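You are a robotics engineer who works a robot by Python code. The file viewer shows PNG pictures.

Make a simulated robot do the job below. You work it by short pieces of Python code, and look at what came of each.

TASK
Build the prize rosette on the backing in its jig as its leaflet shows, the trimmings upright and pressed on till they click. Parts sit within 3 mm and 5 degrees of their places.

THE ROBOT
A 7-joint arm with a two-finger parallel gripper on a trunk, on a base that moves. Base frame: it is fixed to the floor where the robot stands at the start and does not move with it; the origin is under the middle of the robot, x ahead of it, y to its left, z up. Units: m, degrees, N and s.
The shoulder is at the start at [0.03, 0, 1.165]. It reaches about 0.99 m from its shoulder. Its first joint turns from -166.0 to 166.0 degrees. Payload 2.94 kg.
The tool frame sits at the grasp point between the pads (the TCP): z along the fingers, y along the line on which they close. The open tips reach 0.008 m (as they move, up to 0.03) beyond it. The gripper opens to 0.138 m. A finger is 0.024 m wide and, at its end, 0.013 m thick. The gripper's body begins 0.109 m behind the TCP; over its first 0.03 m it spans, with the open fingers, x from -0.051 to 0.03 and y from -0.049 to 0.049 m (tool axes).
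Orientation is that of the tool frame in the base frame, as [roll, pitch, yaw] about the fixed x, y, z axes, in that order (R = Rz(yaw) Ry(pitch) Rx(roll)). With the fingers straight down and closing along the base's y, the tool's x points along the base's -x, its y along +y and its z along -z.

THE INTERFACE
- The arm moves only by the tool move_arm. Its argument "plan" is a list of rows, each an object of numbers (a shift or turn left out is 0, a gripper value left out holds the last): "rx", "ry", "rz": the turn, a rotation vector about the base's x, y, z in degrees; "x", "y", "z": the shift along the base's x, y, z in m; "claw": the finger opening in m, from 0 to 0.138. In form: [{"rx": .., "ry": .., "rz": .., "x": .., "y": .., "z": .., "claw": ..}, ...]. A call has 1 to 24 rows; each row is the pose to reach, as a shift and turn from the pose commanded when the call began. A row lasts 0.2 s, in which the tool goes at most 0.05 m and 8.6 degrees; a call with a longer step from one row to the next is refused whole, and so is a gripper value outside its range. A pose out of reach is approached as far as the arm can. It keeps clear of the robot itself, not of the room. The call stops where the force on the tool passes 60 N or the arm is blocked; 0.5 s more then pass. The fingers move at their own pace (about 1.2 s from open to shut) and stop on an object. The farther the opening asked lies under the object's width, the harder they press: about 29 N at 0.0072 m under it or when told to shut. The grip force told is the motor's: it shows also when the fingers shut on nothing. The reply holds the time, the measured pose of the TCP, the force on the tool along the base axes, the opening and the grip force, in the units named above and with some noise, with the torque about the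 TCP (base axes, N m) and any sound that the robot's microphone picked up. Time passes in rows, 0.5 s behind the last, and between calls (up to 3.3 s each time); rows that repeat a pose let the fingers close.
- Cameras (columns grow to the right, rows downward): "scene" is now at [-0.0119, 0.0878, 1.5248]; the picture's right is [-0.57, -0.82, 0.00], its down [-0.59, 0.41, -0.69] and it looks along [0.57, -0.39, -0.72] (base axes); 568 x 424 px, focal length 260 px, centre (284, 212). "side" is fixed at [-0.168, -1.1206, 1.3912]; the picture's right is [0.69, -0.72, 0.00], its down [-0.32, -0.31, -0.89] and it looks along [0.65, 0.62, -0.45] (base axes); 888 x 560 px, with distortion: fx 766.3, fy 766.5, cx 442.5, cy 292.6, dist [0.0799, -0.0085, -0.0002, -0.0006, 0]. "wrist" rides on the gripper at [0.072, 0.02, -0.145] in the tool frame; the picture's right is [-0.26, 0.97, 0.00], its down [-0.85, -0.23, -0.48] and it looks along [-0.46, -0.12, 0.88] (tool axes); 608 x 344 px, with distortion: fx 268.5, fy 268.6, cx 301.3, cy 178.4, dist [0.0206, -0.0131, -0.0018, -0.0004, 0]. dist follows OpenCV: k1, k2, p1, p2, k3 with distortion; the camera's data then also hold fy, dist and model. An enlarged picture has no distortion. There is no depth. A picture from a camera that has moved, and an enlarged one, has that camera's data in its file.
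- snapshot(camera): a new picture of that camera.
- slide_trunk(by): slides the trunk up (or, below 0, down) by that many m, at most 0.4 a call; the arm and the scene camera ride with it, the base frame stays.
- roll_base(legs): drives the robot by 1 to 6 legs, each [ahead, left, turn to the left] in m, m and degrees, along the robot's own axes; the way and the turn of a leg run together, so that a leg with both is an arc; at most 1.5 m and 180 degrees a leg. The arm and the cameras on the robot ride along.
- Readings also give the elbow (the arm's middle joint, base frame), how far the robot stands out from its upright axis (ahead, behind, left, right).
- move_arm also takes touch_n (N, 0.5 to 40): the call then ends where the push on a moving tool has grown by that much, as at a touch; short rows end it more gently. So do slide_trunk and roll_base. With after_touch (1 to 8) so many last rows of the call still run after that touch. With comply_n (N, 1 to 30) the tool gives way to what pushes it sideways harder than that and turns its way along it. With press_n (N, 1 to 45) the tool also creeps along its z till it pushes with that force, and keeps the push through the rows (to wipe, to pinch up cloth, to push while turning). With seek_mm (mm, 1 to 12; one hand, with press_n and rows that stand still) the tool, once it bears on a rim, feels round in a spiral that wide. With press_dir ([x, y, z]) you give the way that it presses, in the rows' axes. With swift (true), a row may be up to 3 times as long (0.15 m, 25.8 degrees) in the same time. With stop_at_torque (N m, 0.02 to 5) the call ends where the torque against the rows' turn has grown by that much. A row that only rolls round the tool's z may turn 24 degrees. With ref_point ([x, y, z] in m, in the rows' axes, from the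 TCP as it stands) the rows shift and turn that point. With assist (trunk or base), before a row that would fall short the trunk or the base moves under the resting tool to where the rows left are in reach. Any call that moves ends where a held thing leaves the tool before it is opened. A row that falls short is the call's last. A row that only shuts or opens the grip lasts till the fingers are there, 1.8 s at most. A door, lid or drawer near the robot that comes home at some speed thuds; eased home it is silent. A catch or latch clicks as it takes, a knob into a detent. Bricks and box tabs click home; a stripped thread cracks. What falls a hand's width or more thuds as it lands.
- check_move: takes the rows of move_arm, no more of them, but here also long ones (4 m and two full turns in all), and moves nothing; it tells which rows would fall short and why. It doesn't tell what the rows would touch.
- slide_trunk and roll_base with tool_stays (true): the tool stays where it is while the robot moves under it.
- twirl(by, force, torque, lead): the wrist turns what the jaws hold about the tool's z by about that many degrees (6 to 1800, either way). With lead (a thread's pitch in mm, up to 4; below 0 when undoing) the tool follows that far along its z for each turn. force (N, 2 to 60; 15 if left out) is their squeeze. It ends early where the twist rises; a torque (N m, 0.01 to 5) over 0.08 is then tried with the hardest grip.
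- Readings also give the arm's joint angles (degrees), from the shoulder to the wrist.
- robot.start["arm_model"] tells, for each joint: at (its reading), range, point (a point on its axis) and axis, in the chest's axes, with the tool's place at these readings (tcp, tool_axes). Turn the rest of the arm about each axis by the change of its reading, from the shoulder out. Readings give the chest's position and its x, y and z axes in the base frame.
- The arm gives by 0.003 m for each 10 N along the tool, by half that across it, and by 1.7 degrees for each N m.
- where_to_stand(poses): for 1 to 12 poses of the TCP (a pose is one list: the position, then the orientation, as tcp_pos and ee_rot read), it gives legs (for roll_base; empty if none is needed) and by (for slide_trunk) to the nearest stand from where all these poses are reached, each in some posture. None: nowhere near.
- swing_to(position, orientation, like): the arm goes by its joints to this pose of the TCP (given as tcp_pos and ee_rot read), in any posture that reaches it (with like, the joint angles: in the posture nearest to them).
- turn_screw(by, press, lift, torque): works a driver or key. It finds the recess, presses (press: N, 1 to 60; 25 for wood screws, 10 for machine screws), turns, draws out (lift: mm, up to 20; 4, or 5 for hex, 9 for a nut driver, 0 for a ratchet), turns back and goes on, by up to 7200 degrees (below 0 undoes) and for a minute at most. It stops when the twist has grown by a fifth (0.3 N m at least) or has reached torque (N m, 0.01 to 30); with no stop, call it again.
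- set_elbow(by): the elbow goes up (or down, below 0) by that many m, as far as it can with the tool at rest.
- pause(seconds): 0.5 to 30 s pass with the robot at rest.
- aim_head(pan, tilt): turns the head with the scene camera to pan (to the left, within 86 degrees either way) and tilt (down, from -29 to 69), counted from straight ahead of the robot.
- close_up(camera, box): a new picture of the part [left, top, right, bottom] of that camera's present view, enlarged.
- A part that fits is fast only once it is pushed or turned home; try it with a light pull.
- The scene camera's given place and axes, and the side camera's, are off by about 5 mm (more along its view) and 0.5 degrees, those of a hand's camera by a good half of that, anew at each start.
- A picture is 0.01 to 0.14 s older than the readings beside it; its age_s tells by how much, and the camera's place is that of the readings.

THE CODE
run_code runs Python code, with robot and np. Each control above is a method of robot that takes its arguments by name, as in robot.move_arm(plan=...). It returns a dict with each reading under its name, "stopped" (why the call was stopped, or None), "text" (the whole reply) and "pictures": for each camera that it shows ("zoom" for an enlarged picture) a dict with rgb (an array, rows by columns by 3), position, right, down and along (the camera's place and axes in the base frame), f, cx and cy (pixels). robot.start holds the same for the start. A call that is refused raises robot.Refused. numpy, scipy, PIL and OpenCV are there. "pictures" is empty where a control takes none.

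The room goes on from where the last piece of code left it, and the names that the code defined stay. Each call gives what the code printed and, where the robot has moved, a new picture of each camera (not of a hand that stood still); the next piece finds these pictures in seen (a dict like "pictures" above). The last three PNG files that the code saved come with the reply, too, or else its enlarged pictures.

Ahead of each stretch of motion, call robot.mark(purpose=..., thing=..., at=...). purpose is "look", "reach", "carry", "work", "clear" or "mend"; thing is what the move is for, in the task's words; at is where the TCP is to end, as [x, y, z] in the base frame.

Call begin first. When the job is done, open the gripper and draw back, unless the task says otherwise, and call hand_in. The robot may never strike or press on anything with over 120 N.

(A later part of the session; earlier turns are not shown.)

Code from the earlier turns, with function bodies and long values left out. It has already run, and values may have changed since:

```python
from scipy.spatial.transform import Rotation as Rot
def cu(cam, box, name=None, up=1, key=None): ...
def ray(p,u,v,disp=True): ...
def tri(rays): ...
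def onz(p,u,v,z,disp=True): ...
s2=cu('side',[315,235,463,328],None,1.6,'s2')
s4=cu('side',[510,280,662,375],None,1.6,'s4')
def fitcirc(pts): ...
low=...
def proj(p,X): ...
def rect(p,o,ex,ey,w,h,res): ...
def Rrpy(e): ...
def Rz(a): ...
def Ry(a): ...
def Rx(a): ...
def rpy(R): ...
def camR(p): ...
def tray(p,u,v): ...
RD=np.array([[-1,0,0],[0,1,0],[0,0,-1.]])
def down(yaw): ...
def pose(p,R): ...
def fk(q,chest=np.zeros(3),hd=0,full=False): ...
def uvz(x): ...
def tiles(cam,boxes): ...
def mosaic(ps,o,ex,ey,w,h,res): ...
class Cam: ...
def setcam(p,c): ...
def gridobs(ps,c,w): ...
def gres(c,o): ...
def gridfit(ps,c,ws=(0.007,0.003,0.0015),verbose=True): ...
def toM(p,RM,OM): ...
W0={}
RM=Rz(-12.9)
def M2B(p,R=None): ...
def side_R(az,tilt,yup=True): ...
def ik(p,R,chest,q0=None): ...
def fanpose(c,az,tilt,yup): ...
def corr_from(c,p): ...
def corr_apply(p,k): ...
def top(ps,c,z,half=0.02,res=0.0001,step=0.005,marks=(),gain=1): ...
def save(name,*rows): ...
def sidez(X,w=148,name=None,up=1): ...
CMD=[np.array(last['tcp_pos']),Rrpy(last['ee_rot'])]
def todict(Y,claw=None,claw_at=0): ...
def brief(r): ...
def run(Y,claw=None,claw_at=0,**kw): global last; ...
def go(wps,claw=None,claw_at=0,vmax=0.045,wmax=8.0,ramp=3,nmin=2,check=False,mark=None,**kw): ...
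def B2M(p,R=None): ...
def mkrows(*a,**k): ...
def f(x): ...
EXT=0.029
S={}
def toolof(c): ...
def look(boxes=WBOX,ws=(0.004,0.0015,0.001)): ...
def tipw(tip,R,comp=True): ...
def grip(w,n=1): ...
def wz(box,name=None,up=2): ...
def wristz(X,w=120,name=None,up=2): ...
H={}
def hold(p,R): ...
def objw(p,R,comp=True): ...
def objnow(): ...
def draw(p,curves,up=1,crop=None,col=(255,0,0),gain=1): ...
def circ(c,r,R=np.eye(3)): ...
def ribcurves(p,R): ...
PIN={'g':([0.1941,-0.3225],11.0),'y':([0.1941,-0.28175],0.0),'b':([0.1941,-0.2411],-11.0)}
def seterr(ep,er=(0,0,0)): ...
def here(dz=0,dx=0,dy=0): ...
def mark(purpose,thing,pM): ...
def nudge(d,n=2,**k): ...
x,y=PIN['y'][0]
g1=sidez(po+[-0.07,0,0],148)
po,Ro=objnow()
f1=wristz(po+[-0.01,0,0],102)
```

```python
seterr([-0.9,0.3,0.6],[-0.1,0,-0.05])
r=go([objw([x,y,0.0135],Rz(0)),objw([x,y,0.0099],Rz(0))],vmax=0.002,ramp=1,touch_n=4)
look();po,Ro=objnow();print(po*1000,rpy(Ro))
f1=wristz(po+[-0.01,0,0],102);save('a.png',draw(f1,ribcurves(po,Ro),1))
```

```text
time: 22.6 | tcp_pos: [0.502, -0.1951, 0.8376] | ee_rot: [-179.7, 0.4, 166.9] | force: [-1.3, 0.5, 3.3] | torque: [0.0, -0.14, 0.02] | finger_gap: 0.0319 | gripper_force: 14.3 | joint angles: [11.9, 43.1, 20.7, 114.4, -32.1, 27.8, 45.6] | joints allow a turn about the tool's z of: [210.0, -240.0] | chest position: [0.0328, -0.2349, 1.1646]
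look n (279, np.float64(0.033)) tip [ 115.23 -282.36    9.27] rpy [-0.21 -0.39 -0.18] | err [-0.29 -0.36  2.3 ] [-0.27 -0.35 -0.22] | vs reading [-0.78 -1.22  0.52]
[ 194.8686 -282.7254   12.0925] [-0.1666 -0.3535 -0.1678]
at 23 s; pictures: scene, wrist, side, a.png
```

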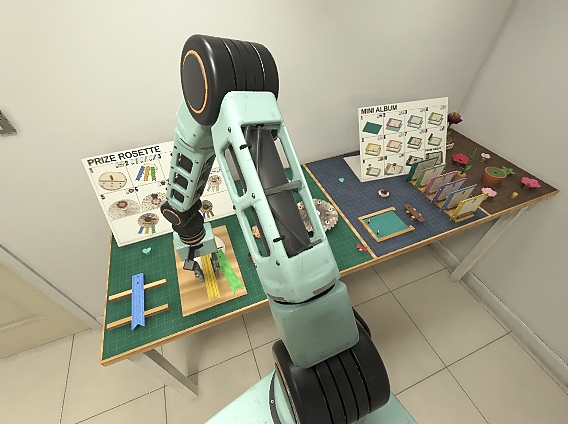

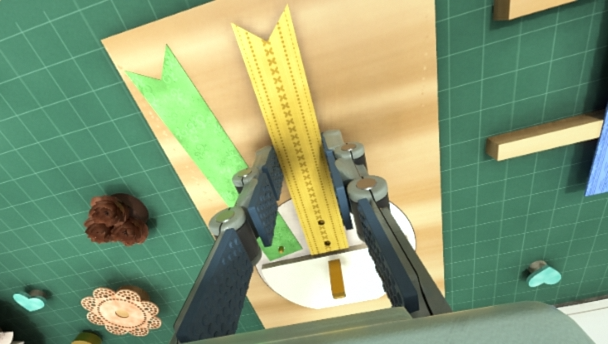

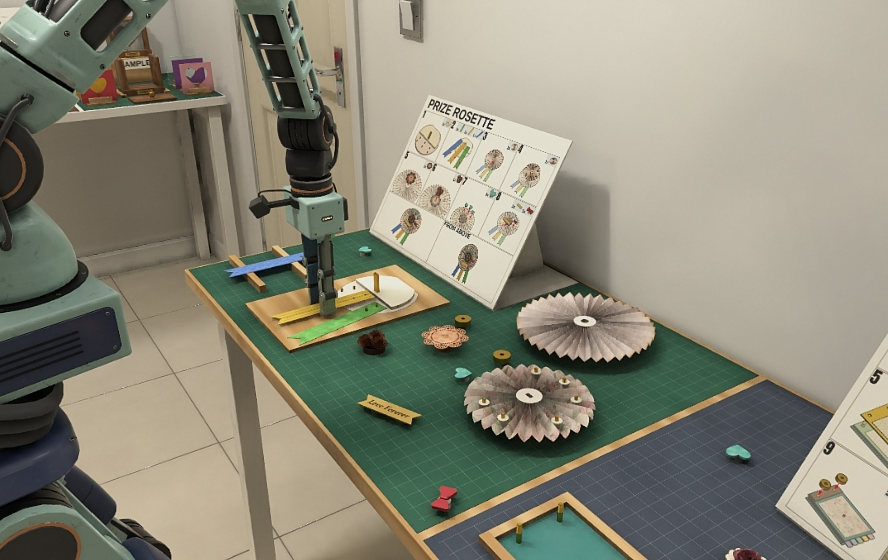

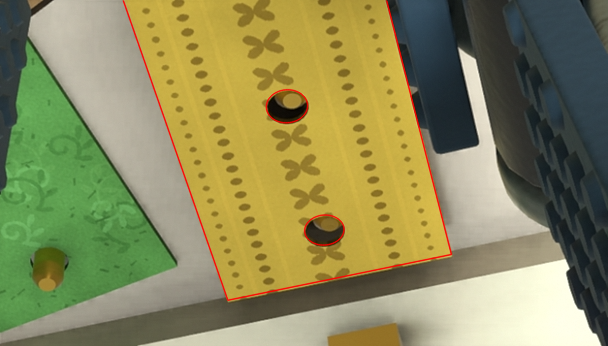

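```python
nudge([-0.0005,0.0009,0],1)
look();po,Ro=objnow();print(po*1000,rpy(Ro))
f1=wristz(po+[-0.01,0,0],102);save('a.png',draw(f1,ribcurves(po,Ro),1))
```

```text
time: 23.0 | tcp_pos: [0.5018, -0.1941, 0.836] | ee_rot: [-179.7, 0.1, 166.9] | force: [-1.0, -0.4, 1.9] | torque: [-0.01, 0.01, 0.04] | finger_gap: 0.0319 | gripper_force: 14.4 | joint angles: [11.8, 43.4, 20.7, 114.3, -32.0, 27.9, 45.6] | joints allow a turn about the tool's z of: [210.0, -240.0] | chest position: [0.0332, -0.2349, 1.1645]
look n (278, np.float64(0.032)) tip [ 114.24 -281.56    7.5 ] rpy [-0.28 -0.2  -0.22] | err [-0.69 -0.43  0.54] [-0.33 -0.16 -0.25] | vs reading [-0.34 -1.4   0.53]
[ 193.8859 -281.9683   10.0655] [-0.2295 -0.1632 -0.1993]
at 23 s; pictures: scene, wrist, side, a.png
```

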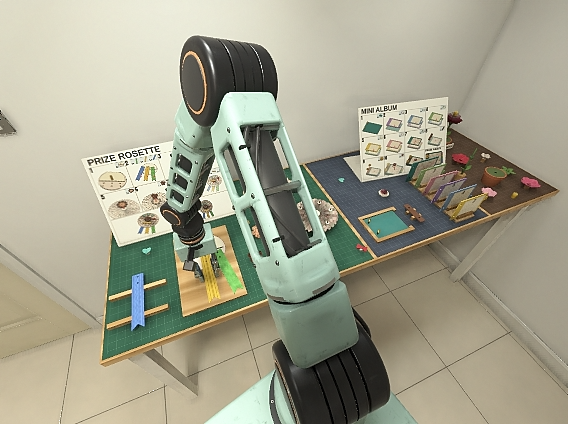

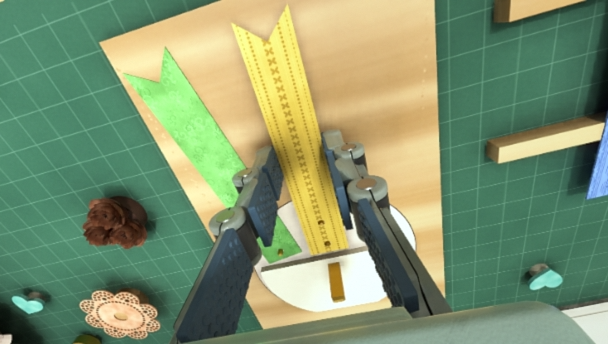

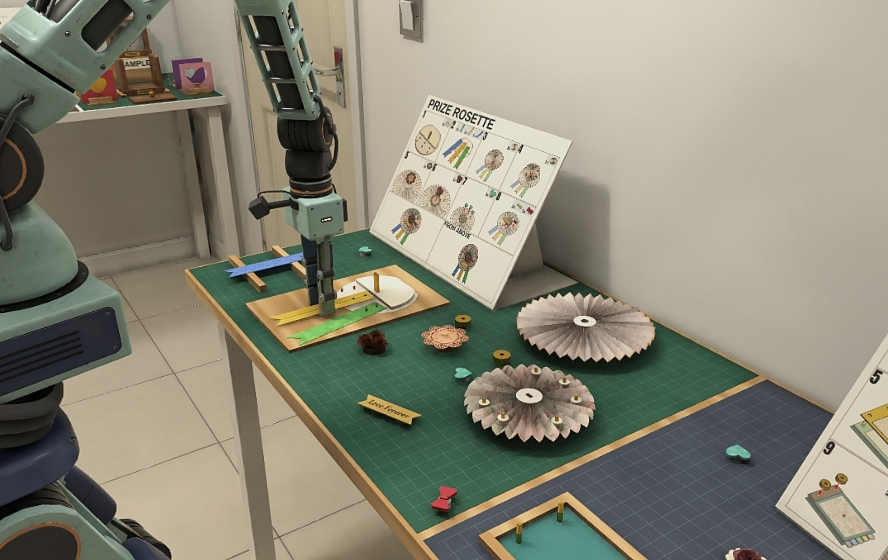

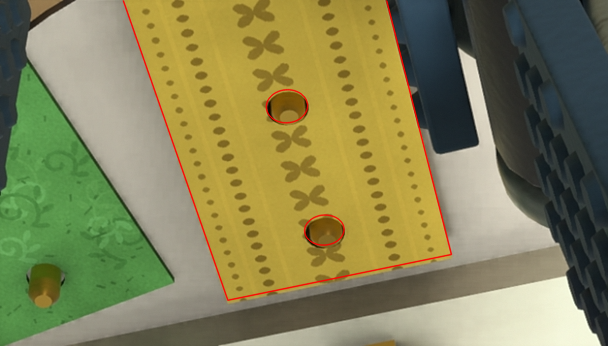

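```python
mark('clear','yellow ribbon',here(0.02)[0])
grip(0.040)
seterr([0.2,-0.2,1.2],[-0.15,0.05,0.1])
r=go([here(0.02,0,0.003),tipw([0.112,-0.18,0.045],down(0)),tipw([0.110,-0.080,0.030],down(0)),tipw([0.110,-0.0777,0.0130],down(0))],vmax=0.035,mark=('reach','blue ribbon'))
look()
tp=S['p']+S['R'][:,2]*EXT
assert abs(tp[1]+0.0777)<0.002 and abs(tp[2]-0.013)<0.001
grip(0.028)
look()
hold([0.1898,-0.07765,0.0152],Rz(0));H['p'][1]=-0.00012
H['R']=Rot.from_euler('z',-rpy(H['R']@RD)[2],degrees=True).as_matrix()@H['R']
x,y=PIN['b'][0];seterr([-0.7,-0.4,0.7],[-0.25,0,-0.15])
r=go([objw([0.190,-0.082,0.031],Rz(-0.3)),objw([x,y+0.008,0.031],Rz(-10.6)),objw([x,y,0.0152],Rz(-11))],vmax=0.028,mark=('carry','blue ribbon',[0.116,-0.226,0.036]))
look();po,Ro=objnow();print(po*1000,rpy(Ro))
g1=sidez(po+[-0.07,-0.04,0],170);f1=wristz(po+[-0.01,0,0],102)
save('a.png',[draw(g1,ribcurves(po,Ro),1),draw(f1,ribcurves(po,Ro),1)])
```

```text
time: 23.6 | tcp_pos: [0.5023, -0.1938, 0.8361] | ee_rot: [-179.8, -0.1, 167.3] | force: [1.3, 0.7, 0.6] | mean force: [0.37, -0.05, 1.06] | torque: [0.01, -0.01, 0.0] | finger_gap: 0.0406 | gripper_force: 0.1 | joint angles: [12.0, 43.5, 21.0, 114.2, -32.0, 28.0, 45.1] | joints allow a turn about the tool's z of: [210.0, -240.0] | chest position: [0.0332, -0.235, 1.1645]
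time: 26.0 | tcp_pos: [0.5421, 0.0063, 0.8413] | ee_rot: [-180.0, -0.1, 166.9] | force: [0.1, -0.2, -0.1] | torque: [0.0, 0.01, 0.01] | finger_gap: 0.0406 | gripper_force: 0.0 | joint angles: [-10.6, 52.3, 22.8, 93.2, -28.3, 40.4, 60.5] | joints allow a turn about the tool's z of: [170.0, -260.0] | chest position: [0.0335, -0.234, 1.1644]
look n (149, np.float64(0.025)) tip [109.61 -76.53  13.01] rpy [-0.03 -0.07 -0.22] | err [-0.22  0.99  1.21] [-0.18 -0.02 -0.12] | vs reading [-0.07 -0.37  0.44]
time: 27.1 | tcp_pos: [0.542, 0.0065, 0.8411] | ee_rot: [-180.0, -0.1, 166.9] | force: [0.3, -0.2, -0.6] | mean force: [-0.05, 0.17, 0.05] | torque: [-0.01, 0.04, 0.01] | finger_gap: 0.0322 | gripper_force: 13.9 | joint angles: [-10.6, 52.3, 22.8, 93.2, -28.3, 40.3, 60.5] | joints allow a turn about the tool's z of: [170.0, -260.0] | chest position: [0.0335, -0.2339, 1.1644]
look n (153, np.float64(0.026)) tip [109.43 -76.33  12.83] rpy [ 0.01 -0.06 -0.21] | err [-0.4   1.17  1.03] [-0.14 -0.01 -0.11] | vs reading [-0.09 -0.42  0.38]
time: 29.3 | tcp_pos: [0.5139, -0.1403, 0.8422] | ee_rot: [179.8, 0.1, 156.1] | force: [0.2, 0.3, 0.1] | torque: [-0.02, 0.03, -0.02] | finger_gap: 0.0322 | gripper_force: 13.8 | joint angles: [4.3, 44.4, 19.8, 110.2, -27.9, 30.2, 58.7] | joints allow a turn about the tool's z of: [190.0, -260.0] | chest position: [0.0335, -0.2339, 1.1648]
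look n (305, np.float64(0.028)) tip [ 114.86 -225.99   12.93] rpy [  0.11  -0.   -11.02] | err [-1.05 -0.8   0.8 ] [-0.14  0.04 -0.17] | vs reading [-1.23 -0.24  0.18]
[ 193.729  -241.4693   15.2074] [  0.1043   0.0627 -11.0155]
at 29 s; pictures: scene, wrist, side, a.png
```

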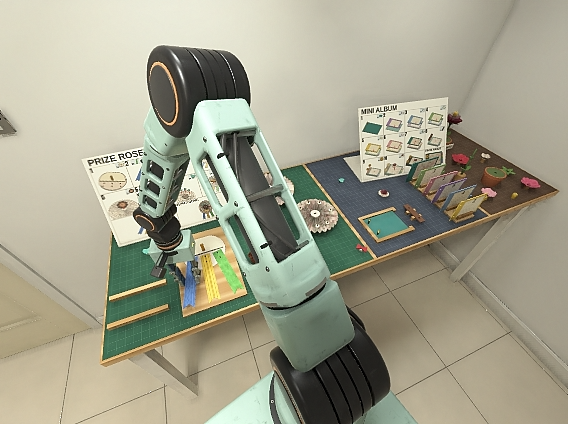

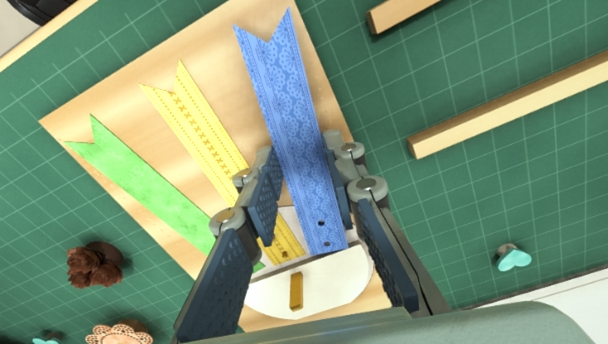

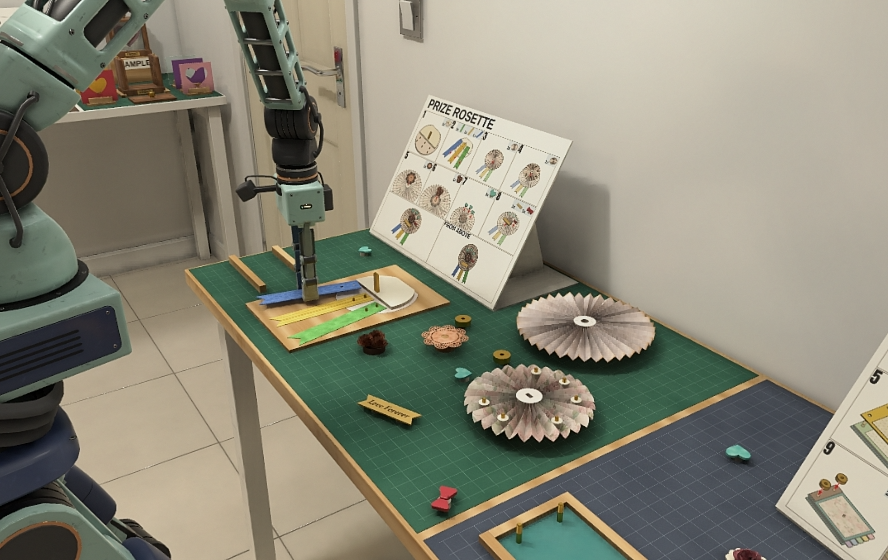

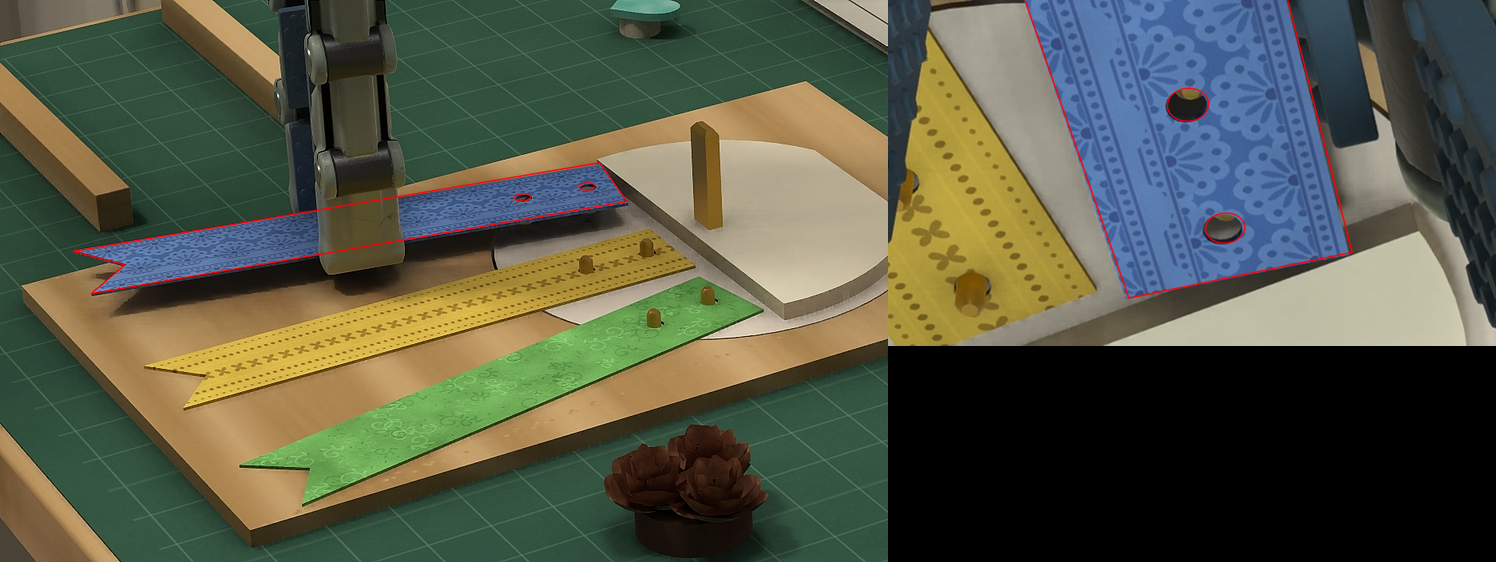

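```python
def shift(ds,vmax=0.002,**k):
    p,R=B2M(*CMD);return go([(p+np.array(d),R) for d in ds],vmax=vmax,ramp=1,nmin=1,**k)
shift([[0.0002,0.0003,-0.0017],[0.0002,0.0003,-0.0052]],touch_n=4)
look();po,Ro=objnow();print(po*1000,rpy(Ro))
f1=wristz(po+[-0.01,0,0],102);save('a.png',draw(f1,ribcurves(po,Ro),1))
```

```text
time: 30.4 | tcp_pos: [0.5144, -0.1407, 0.8377] | ee_rot: [179.9, 0.2, 156.1] | force: [-0.9, 0.4, 2.4] | torque: [-0.05, -0.14, 0.02] | finger_gap: 0.0322 | gripper_force: 14.2 | joint angles: [3.9, 44.8, 19.3, 110.0, -28.2, 29.5, 59.0] | joints allow a turn about the tool's z of: [190.0, -260.0] | chest position: [0.0332, -0.2338, 1.1649]
look n (301, np.float64(0.028)) tip [ 116.11 -226.26    8.99] rpy [  0.12  -0.27 -10.99] | err [-0.13 -1.35  2.06] [-0.18 -0.23 -0.14] | vs reading [ 0.05 -0.36  0.36]
[ 194.9794 -241.6982   11.6512] [  0.1083  -0.2089 -10.9868]
at 30 s; pictures: scene, wrist, side, a.png
```

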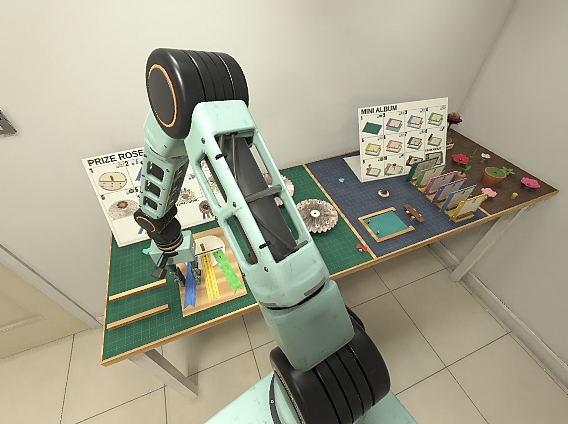

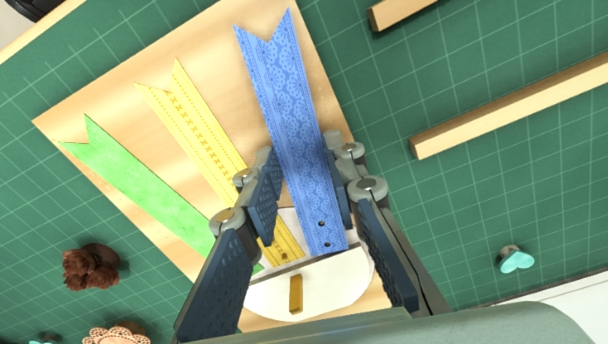

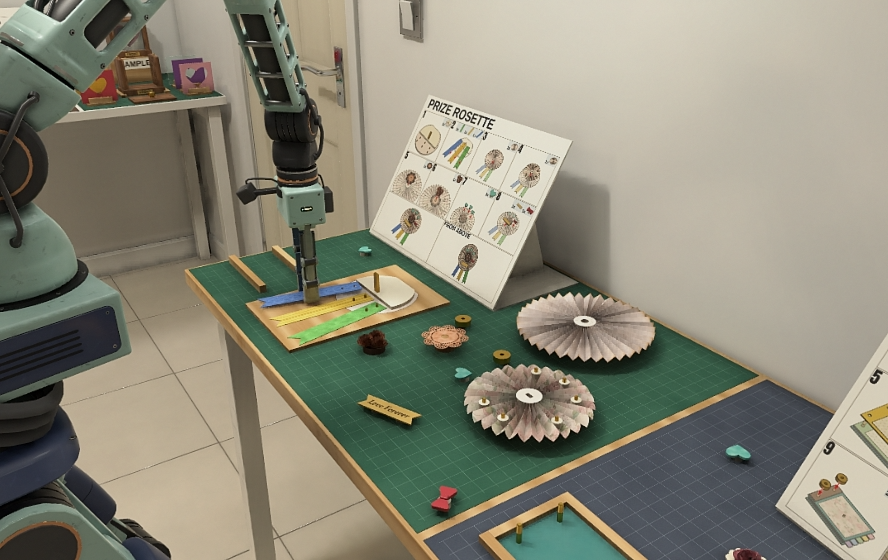

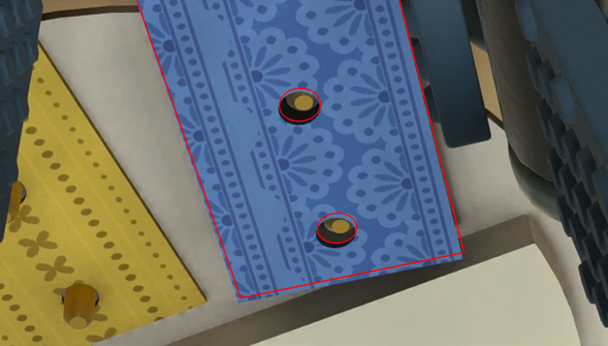

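```python
nudge([-0.0005,0.0006,0],1)
look();po,Ro=objnow();print(po*1000,rpy(Ro))
f1=wristz(po+[-0.01,0,0],102);g1=sidez(po+[-0.07,-0.04,0],148);save('a.png',[draw(g1,ribcurves(po,Ro),1),draw(f1,ribcurves(po,Ro),1)])
```

```text
time: 30.9 | tcp_pos: [0.5156, -0.1407, 0.8363] | ee_rot: [180.0, -0.1, 156.1] | force: [-0.4, -0.2, 0.1] | torque: [0.0, 0.02, -0.02] | finger_gap: 0.0322 | gripper_force: 14.2 | joint angles: [4.0, 45.1, 19.4, 109.7, -28.0, 29.9, 58.8] | joints allow a turn about the tool's z of: [190.0, -260.0] | chest position: [0.0337, -0.2339, 1.1647]
look n (290, np.float64(0.027)) tip [ 116.23 -225.42    7.69] rpy [  0.04   0.05 -11.  ] | err [ 0.65 -1.1   0.76] [-0.2   0.11 -0.15] | vs reading [ 0.15 -0.77  0.33]
[ 195.1044 -240.8819    9.8941] [  0.032    0.1158 -11.0015]
at 31 s; pictures: scene, wrist, side, a.png
```

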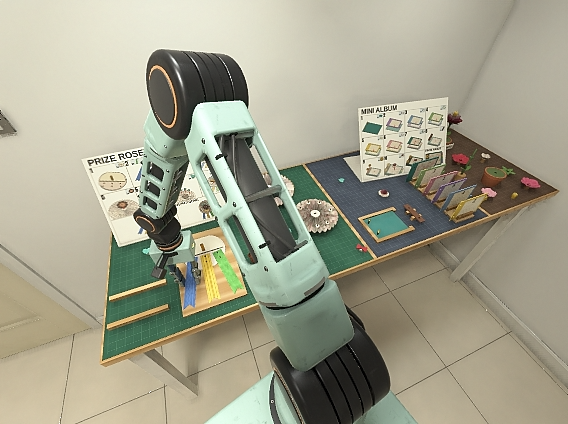

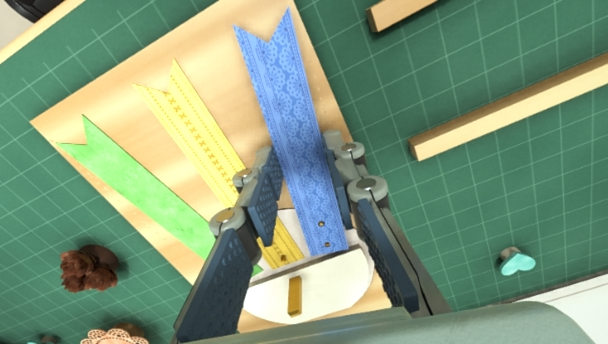

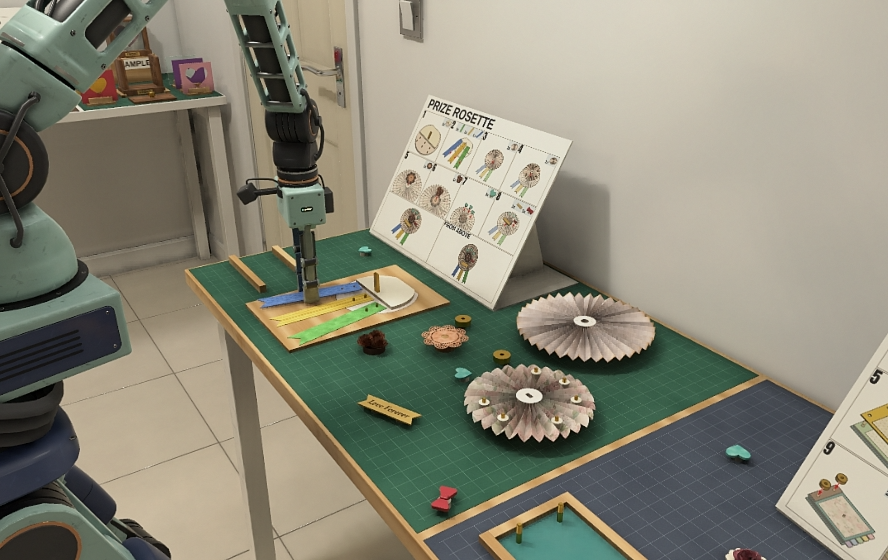

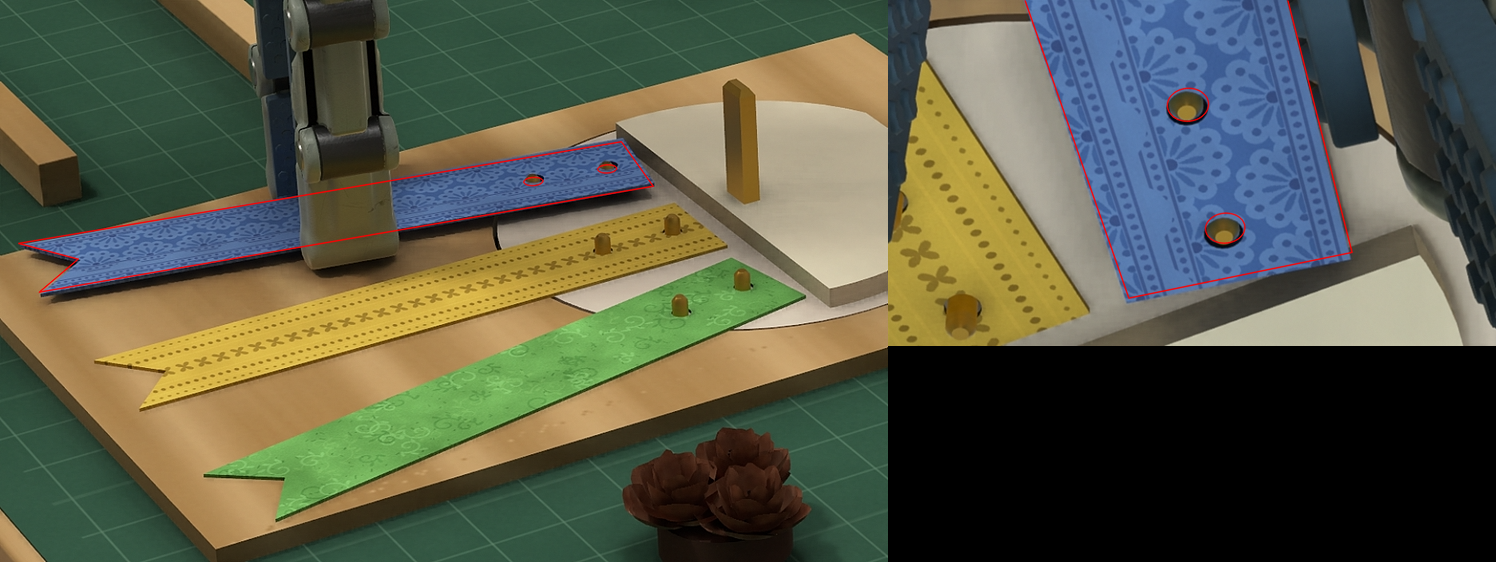

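```python
topp=[(561,114),(648,118),(754,124),(848,136),(944,161),(1041,186),(1116,219),(1198,257),(1249,294),(1302,345),(1342,400),(1357,442),(1356,495),(1335,544),(1298,591),(1234,639),(1173,668),(1081,697),(985,719),(869,729),(759,727),(644,718),(537,698),(420,666),(322,637),(242,597),(167,547),(120,505),(83,457),(63,396),(61,346),(79,299),(112,256),(158,220),(217,183),(288,159),(369,136),(457,122)]
F=W0['fan'].copy()
for z in (0.028,0.029): print(z,fitcirc([onz(s4,u,v,z) for u,v in topp])[:2])
for z in (0.019,0.020,0.021): print(z,fitcirc([onz(s4,u,v,z) for u,v in low])[:2])
RIDGE=np.array([onz(s4,u,v,0.0288) for u,v in topp])-F
print(np.sort(np.degrees(np.arctan2(RIDGE[:,1],RIDGE[:,0]))%360).round(1))
print('post base',[onz(s2,u,v,0.0115)*1000 for u,v in [(565,539),(595,558),(617,551)]])
POST=np.array([0.2172,-0.2818])
def boxpts(x,y,z,n=(4,4,6)):
    g=np.stack(np.meshgrid(np.linspace(*x,n[0]),np.linspace(*y,n[1]),np.linspace(*z,n[2])),-1).reshape(-1,3);return g
def ext(g):
    a=np.arcsin(np.sin(np.radians(5))+(g-0.04)/2/0.081);return 0.0303-0.081*(np.cos(np.radians(5))-np.cos(a))
def handpts(g):
    e=ext(g);L=[]
    for s in (1,-1):
        L.append(boxpts((-.012,.012),(s*g/2,s*(g/2+.013)),(e-.034,e),(5,3,6)))
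        L.append(boxpts((-.012,.012),(s*g/2,s*(g/2+.020)),(e-.08,e-.038),(5,3,6)))
        a=np.linspace(0,2*np.pi,16)
        for d,r_ in ((.038,.0085),(.080,.0095)):
            for x_ in (-.015,0,.015): L.append(np.c_[0*a+x_,s*(g/2+.0136)+r_*np.cos(a),e-d+r_*np.sin(a)])
        for t in np.linspace(0,1,8):
            for x_ in (-.013,0,.013): L.append([[x_,s*((g/2+.022)*(1-t)+.036*t),(e-.08)*(1-t)-.115*t]])
    L.append(boxpts((-.051,.03),(-.049,.049),(-.175,-.109),(14,10,8)))
    L.append(boxpts((.055,.11),(-.005,.052),(-.18,-.13),(5,5,5)))
    a=np.linspace(0,2*np.pi,20)
    for z in np.linspace(-.32,-.18,8): L.append(np.c_[.055*np.cos(a),.055*np.sin(a),0*a+z] if z<-.22 else np.c_[.045*np.cos(a),.045*np.sin(a),0*a+z])
    return np.concatenate(L)
CYL={'nut1':(.2836,-.4459,.013,.0133),'nut2':(.2683,-.5685,.013,.0133),'doily':(.2221,-.4869,.036,.0193),'h2':(.195,-.577,.016,.0112),'h1':(.285,-.104,.016,.0112),'rose':(.125,-.435,.026,.03),'sf':(.217,-.693,.086,.037),'post':(*POST,.006,.048),'bow':(.03,-.775,.02,.013),'ban':(.065,-.595,.046,.011)}
BOX={'table':((-.018,.56),(-2,.018),(-.04,0)),'jig':((.017,.307),(-.374,-.19),(0,.0072)),'rail1':((.052,.067),(-.16,0),(0,.014)),'rail2':((.137,.152),(-.16,0),(0,.014))}
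def clear(p,R,g,skip=()):
    X=p+handpts(g)@R.T;o={}
    for k,(x_,y_,r_,h_) in CYL.items():
        a=np.hypot(X[:,0]-x_,X[:,1]-y_)-r_;b=X[:,2]-h_;o[k]=np.min(np.where((a>0)&(b>0),np.hypot(a,b),np.maximum(a,b)))
    for k,b in BOX.items():
        b=np.array(b);d=np.maximum(b[:,0]-X,X-b[:,1]);o[k]=np.min(np.linalg.norm(np.maximum(d,0),axis=1)+np.minimum(d.max(1),0))
    d=np.c_[-(X[:,0]-.348)*.866+X[:,2]*.5,-.437-X[:,1],X[:,2]-.27];o['leaflet']=np.min(np.linalg.norm(np.maximum(d,0),axis=1)+np.minimum(d.max(1),0))
    return {k:v for k,v in o.items() if k not in skip}
def showclear(poses,g,skip=(),lim=0.025):
    cs=[clear(p,R,g,skip) for p,R in poses]
    print({k:(round(float(min(c[k] for c in cs))*1000,1),int(np.argmin([c[k] for c in cs]))) for k in cs[0] if min(c[k] for c in cs)<lim})
def rowposes(Y): return [B2M(CMD[0]+y[:3],Rot.from_rotvec(y[3:],degrees=True).as_matrix()@CMD[1]) for y in Y]
EXT=0.0303
def pinchpose(az,th,g,b,zlow=0.0143):
    R=side_R(az,th,False);d=Rz(az)[:,0]
    low_=np.r_[F[:2],zlow]-d*(0.104-b*np.cos(np.radians(th)))
    return low_-R[:,1]*g/2-R[:,2]*EXT,R
for az in (-36,-39,-42,-45):
    for th in (17,19,21): print(az,th,end=' ');showclear([pinchpose(az,th,0.021,0.014)],0.021)
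```

```text
0.028 (array([ 0.4179, -0.5806]), np.float64(0.10466534346934822))
0.029 (array([ 0.4165, -0.5819]), np.float64(0.104480149593517))
0.019 (array([ 0.4178, -0.5808]), np.float64(0.10403320885160183))
0.02 (array([ 0.4165, -0.5821]), np.float64(0.10385201883209563))
0.021 (array([ 0.4152, -0.5834]), np.float64(0.10367082881258671))
[  4.6  13.5  23.3  33.2  42.2  52.4  60.8  71.2  80.6  90.3  99.2 109.2
 118.1 127.5 137.  146.6 157.9 166.9 175.  185.3 194.3 203.3 213.8 222.8
 232.2 241.1 251.1 260.4 270.3 278.1 289.  298.6 308.2 318.1 325.9 336.4
 346.8 354.8]
post base [array([ 214.7222, -276.0575,   11.5   ]), array([ 215.4938, -285.7615,   11.5   ]), array([ 220.1349, -285.447 ,   11.5   ])]
-36 17 {'nut1': (7.6, 0), 'doily': (-1.1, 0), 'rose': (5.2, 0), 'table': (1.8, 0), 'jig': (22.8, 0)}
-36 19 {'nut1': (9.6, 0), 'doily': (3.9, 0), 'rose': (10.8, 0), 'table': (1.9, 0)}
-36 21 {'nut1': (11.6, 0), 'doily': (7.2, 0), 'rose': (17.5, 0), 'table': (2.1, 0)}
-39 17 {'nut1': (4.2, 0), 'doily': (-1.1, 0), 'rose': (2.8, 0), 'table': (1.8, 0), 'jig': (18.6, 0)}
-39 19 {'nut1': (6.3, 0), 'doily': (3.9, 0), 'rose': (9.6, 0), 'table': (1.9, 0), 'jig': (23.8, 0)}
-39 21 {'nut1': (8.8, 0), 'doily': (9.0, 0), 'rose': (16.7, 0), 'table': (2.1, 0)}
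-42 17 {'nut1': (4.1, 0), 'doily': (4.4, 0), 'rose': (2.4, 0), 'table': (1.8, 0), 'jig': (15.1, 0)}
-42 19 {'nut1': (6.3, 0), 'doily': (5.9, 0), 'rose': (9.5, 0), 'table': (1.9, 0), 'jig': (20.1, 0)}
-42 21 {'nut1': (8.8, 0), 'doily': (9.9, 0), 'rose': (15.9, 0), 'table': (2.1, 0), 'jig': (24.5, 0)}
-45 17 {'nut1': (4.1, 0), 'doily': (15.0, 0), 'rose': (2.4, 0), 'table': (1.8, 0), 'jig': (12.2, 0)}
-45 19 {'nut1': (6.3, 0), 'doily': (15.5, 0), 'rose': (7.6, 0), 'table': (1.9, 0), 'jig': (16.9, 0)}
-45 21 {'nut1': (8.8, 0), 'doily': (17.3, 0), 'rose': (13.4, 0), 'table': (2.1, 0), 'jig': (21.8, 0)}
at 31 s; pictures: none, as the robot has not moved
```

```python
from scipy.spatial.transform import Slerp
def mixR(a,b,t): return Slerp([0,1],Rot.from_matrix([a,b]))(t).as_matrix()
pp,Rp=pinchpose(-43,19,0.022,0.014)
p0_,R0_=here()
wps=[here(0.022),(np.array([0.19,-0.35,0.125]),mixR(R0_,Rp,0.62)),(pp-Rp[:,2]*0.048+[0,0,0.010],mixR(R0_,Rp,0.985)),(pp-Rp[:,2]*0.026+[0,0,0.001],Rp)]
Y=go(wps,vmax=0.04,wmax=7,check=True)
showclear(rowposes(Y)[1:],0.022);showclear(rowposes(Y)[:8],0.04)
print(pp,rpy(Rp),Y[-1])
```

```text
17 every row is in reach
{'nut1': (10.1, 15), 'doily': (16.1, 15), 'rose': (10.4, 15), 'table': (11.4, 15)}
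{'table': (16.0, 0), 'jig': (8.8, 0)}
[ 0.3324 -0.5025  0.0346] [-109.    0. -133.] [  0.1354  -0.2992   0.0081 -73.7149  -6.661   49.9447]
at 31 s; pictures: scene, wrist, side
```

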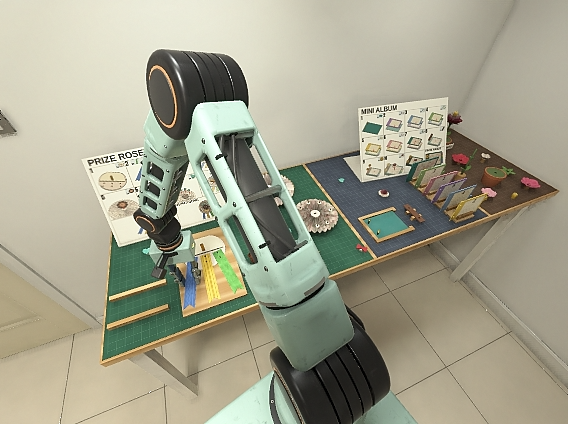

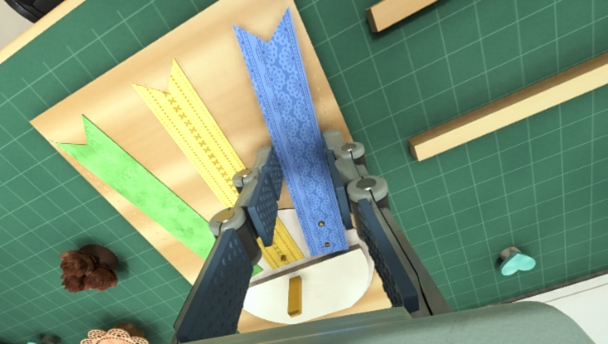

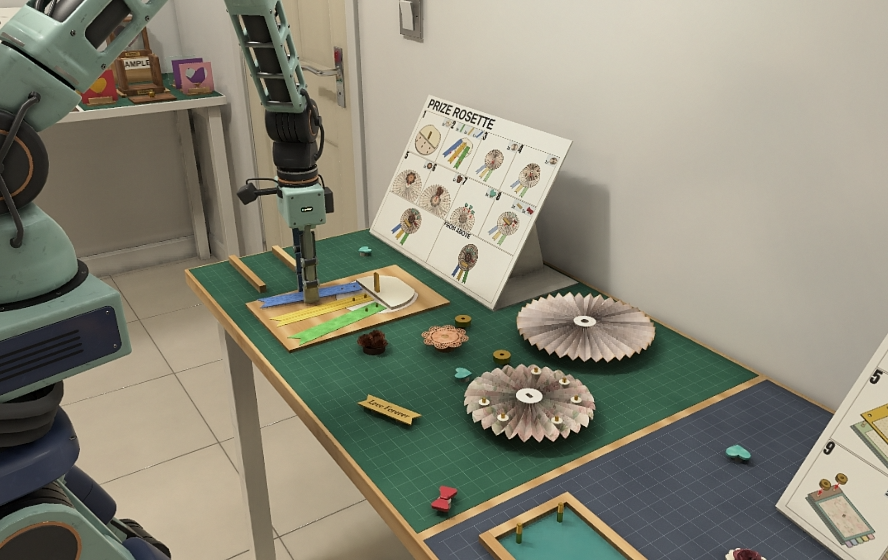

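```python
mark('clear','blue ribbon',here(0.02)[0])
grip(0.040)
wps[2]=(pp-Rp[:,2]*0.050+[0,0,0.014],mixR(R0_,Rp,0.985));wps[3]=(pp-Rp[:,2]*0.028+[0,0,0.004],Rp)
r=go(wps,vmax=0.036,wmax=6.5,claw=0.022,claw_at=0.35,mark=('reach','large pleated fan',pp))
look(ws=(0.006,0.002,0.001))
print('want',wps[3][0]*1000,'is',S['p']*1000)
g1=sidez([0.35,-0.52,0.03],148,'a.png',1.5);f1=wz([200,90,440,230],'b.png',2)
g2=sidez([0.13,-0.28,0.01],170,'c.png',1.2)
```

```text
time: 31.7 | tcp_pos: [0.5155, -0.1408, 0.8364] | ee_rot: [180.0, -0.1, 156.1] | force: [0.9, 0.1, 0.4] | mean force: [-0.46, -0.38, 0.02] | torque: [-0.03, 0.0, -0.01] | finger_gap: 0.0404 | gripper_force: 0.1 | joint angles: [4.0, 45.1, 19.5, 109.7, -28.0, 29.9, 58.7] | joints allow a turn about the tool's z of: [190.0, -260.0] | chest position: [0.0335, -0.2339, 1.1648]
time: 35.7 | tcp_pos: [0.651, -0.4368, 0.8473] | ee_rot: [-108.9, 0.1, -146.0] | force: [-0.2, 0.4, -0.5] | torque: [0.03, 0.04, 0.0] | finger_gap: 0.0224 | gripper_force: 0.2 | joint angles: [-16.5, 69.2, -17.6, 102.5, -111.5, 52.4, 87.7] | joints allow a turn about the tool's z of: [130.0, -270.0] | chest position: [0.0335, -0.2339, 1.1649]
look n (58, np.float64(0.015)) tip [ 333.69 -504.5    38.44] rpy [-71.03   0.12  46.97] | err [-0.26 -0.51  0.61] [-0.11  0.06 -0.03] | vs reading [-1.69  1.39  1.14]
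want [ 313.0188 -484.4278   47.6813] is [ 312.7563 -484.9333   48.2914]
at 36 s; pictures: scene, wrist, side, a.png, b.png, c.png
```

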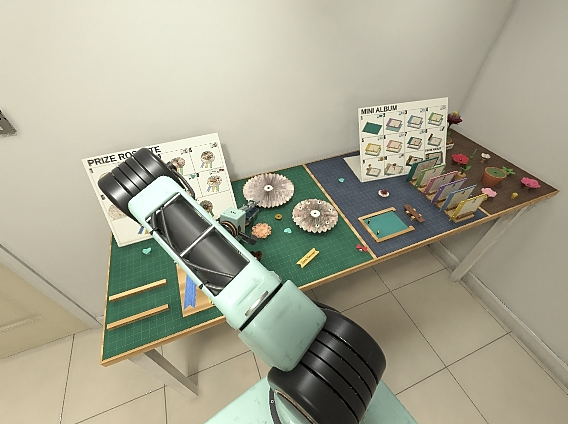

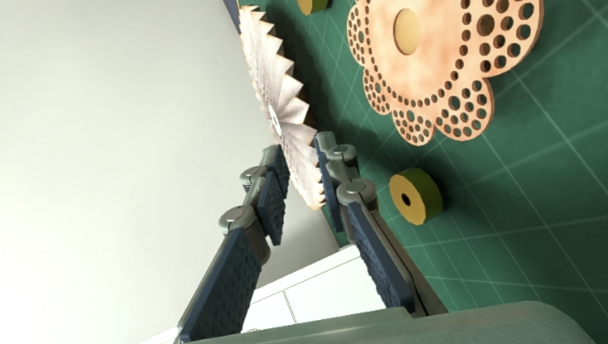

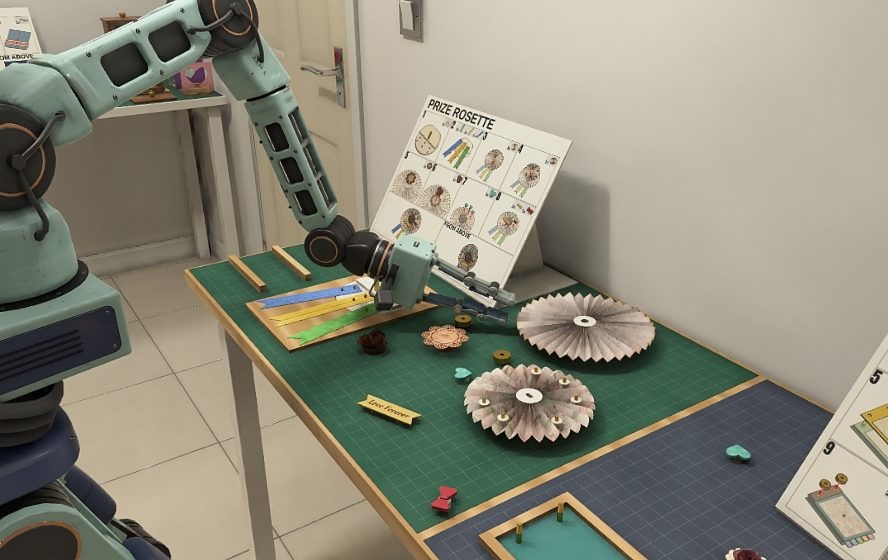

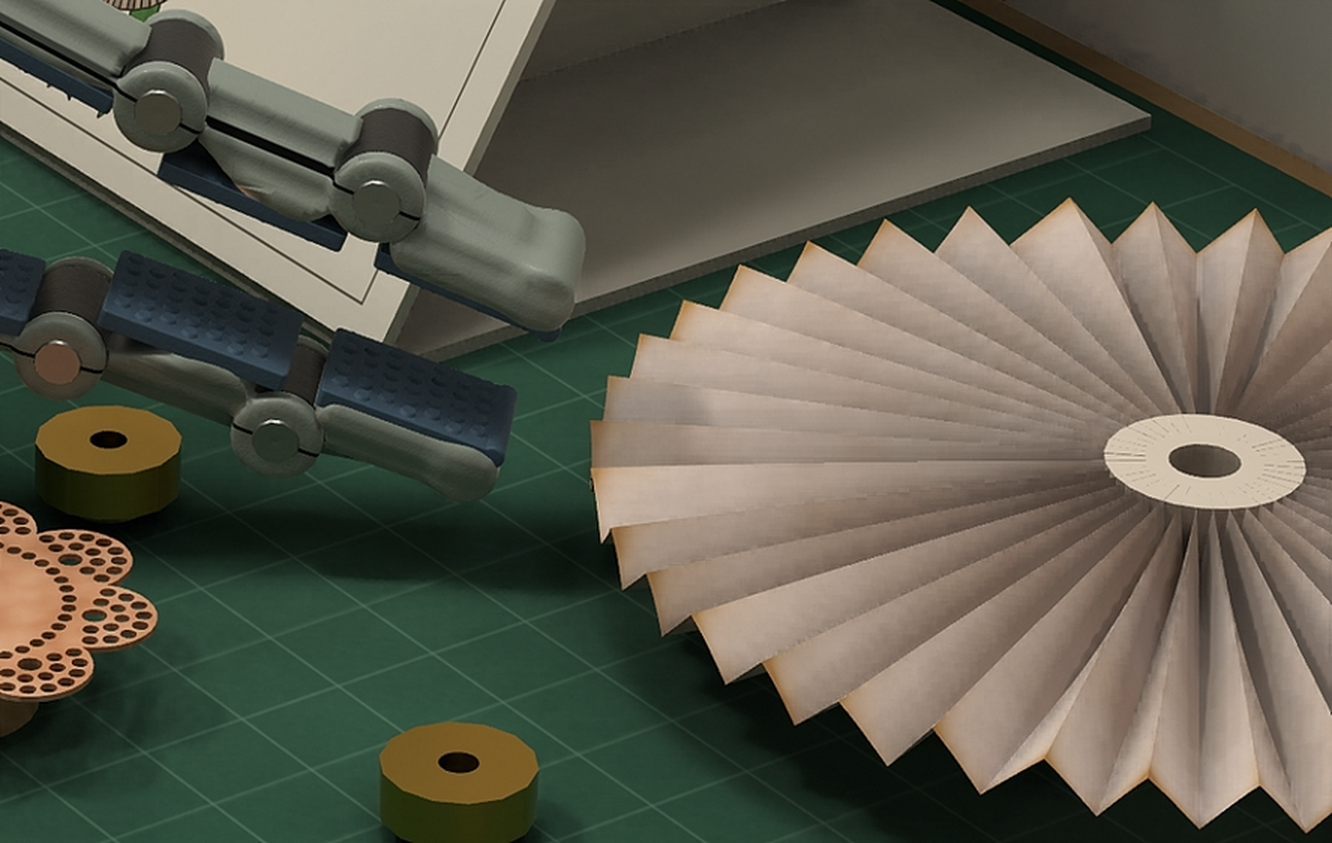

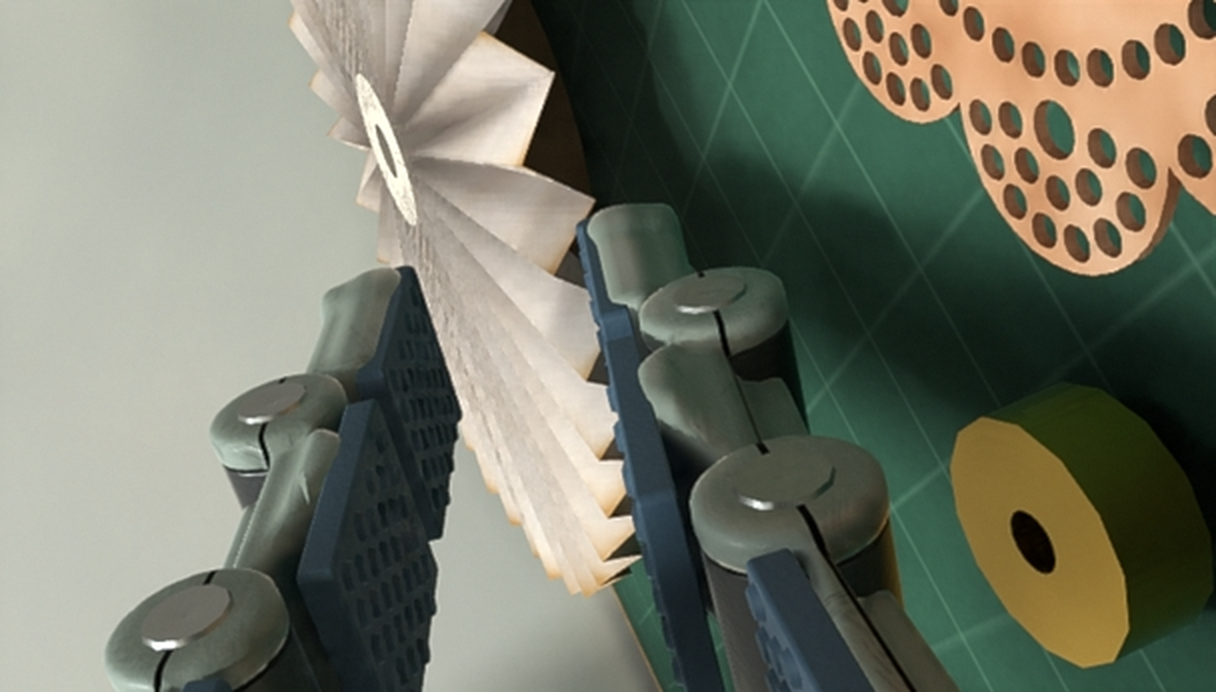

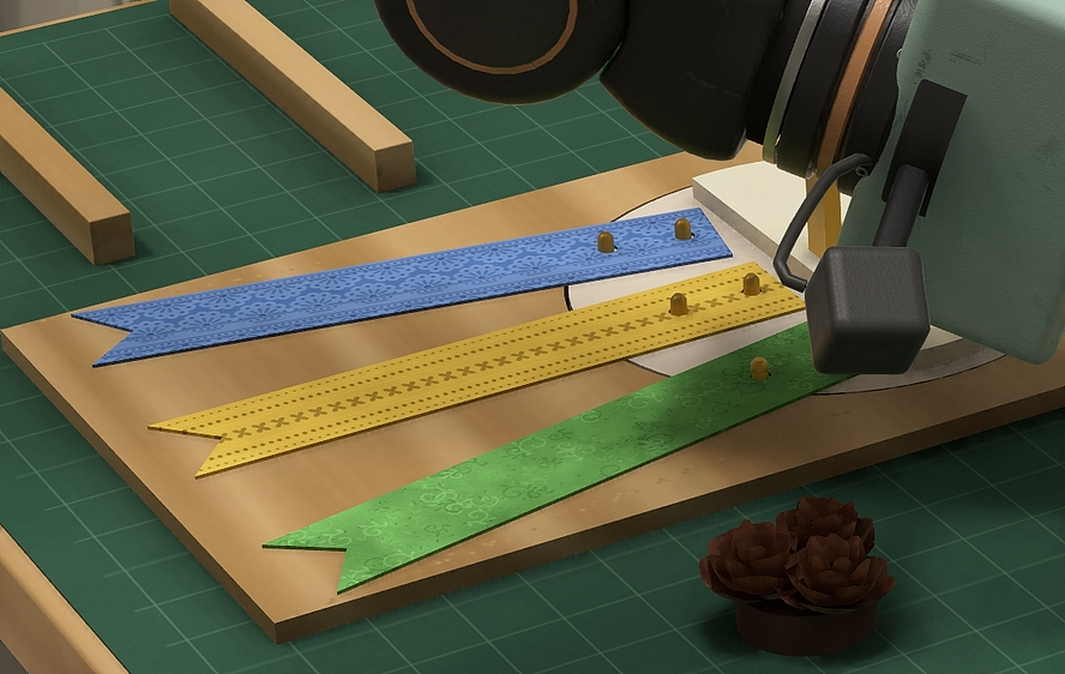

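```python
f2=wz([255,20,365,180]);f2['up']=2
print([np.linalg.norm((onz(f1,u,v,0)-F)[:2]) for u,v in [(533,0),(565,80),(587,180)]])
def fingercurves(p,R,g):
    e=ext(g);L=[]
    for s in (1,-1):
        L.append(np.array([[.012,s*g/2,e-.035],[.012,s*g/2,e],[-.012,s*g/2,e],[-.012,s*(g/2+.013),e],[.012,s*(g/2+.013),e],[.012,s*g/2,e]]))
    return [p+l@R.T for l in L]
save('a.png',draw(f2,[circ([*F[:2],0],0.05),circ([*F[:2],0.0195],0.104),circ([*F[:2],0.0285],0.104)],2,gain=2))
save('b.png',draw(g1,fingercurves(S['p'],S['R'],0.0224),2,([0.335,-0.505,0.035],900,600)))
```

```text
[np.float64(0.041998268056267364), np.float64(0.04156445121891089), np.float64(0.03874867670202295)]
at 36 s; pictures: a.png, b.png
```

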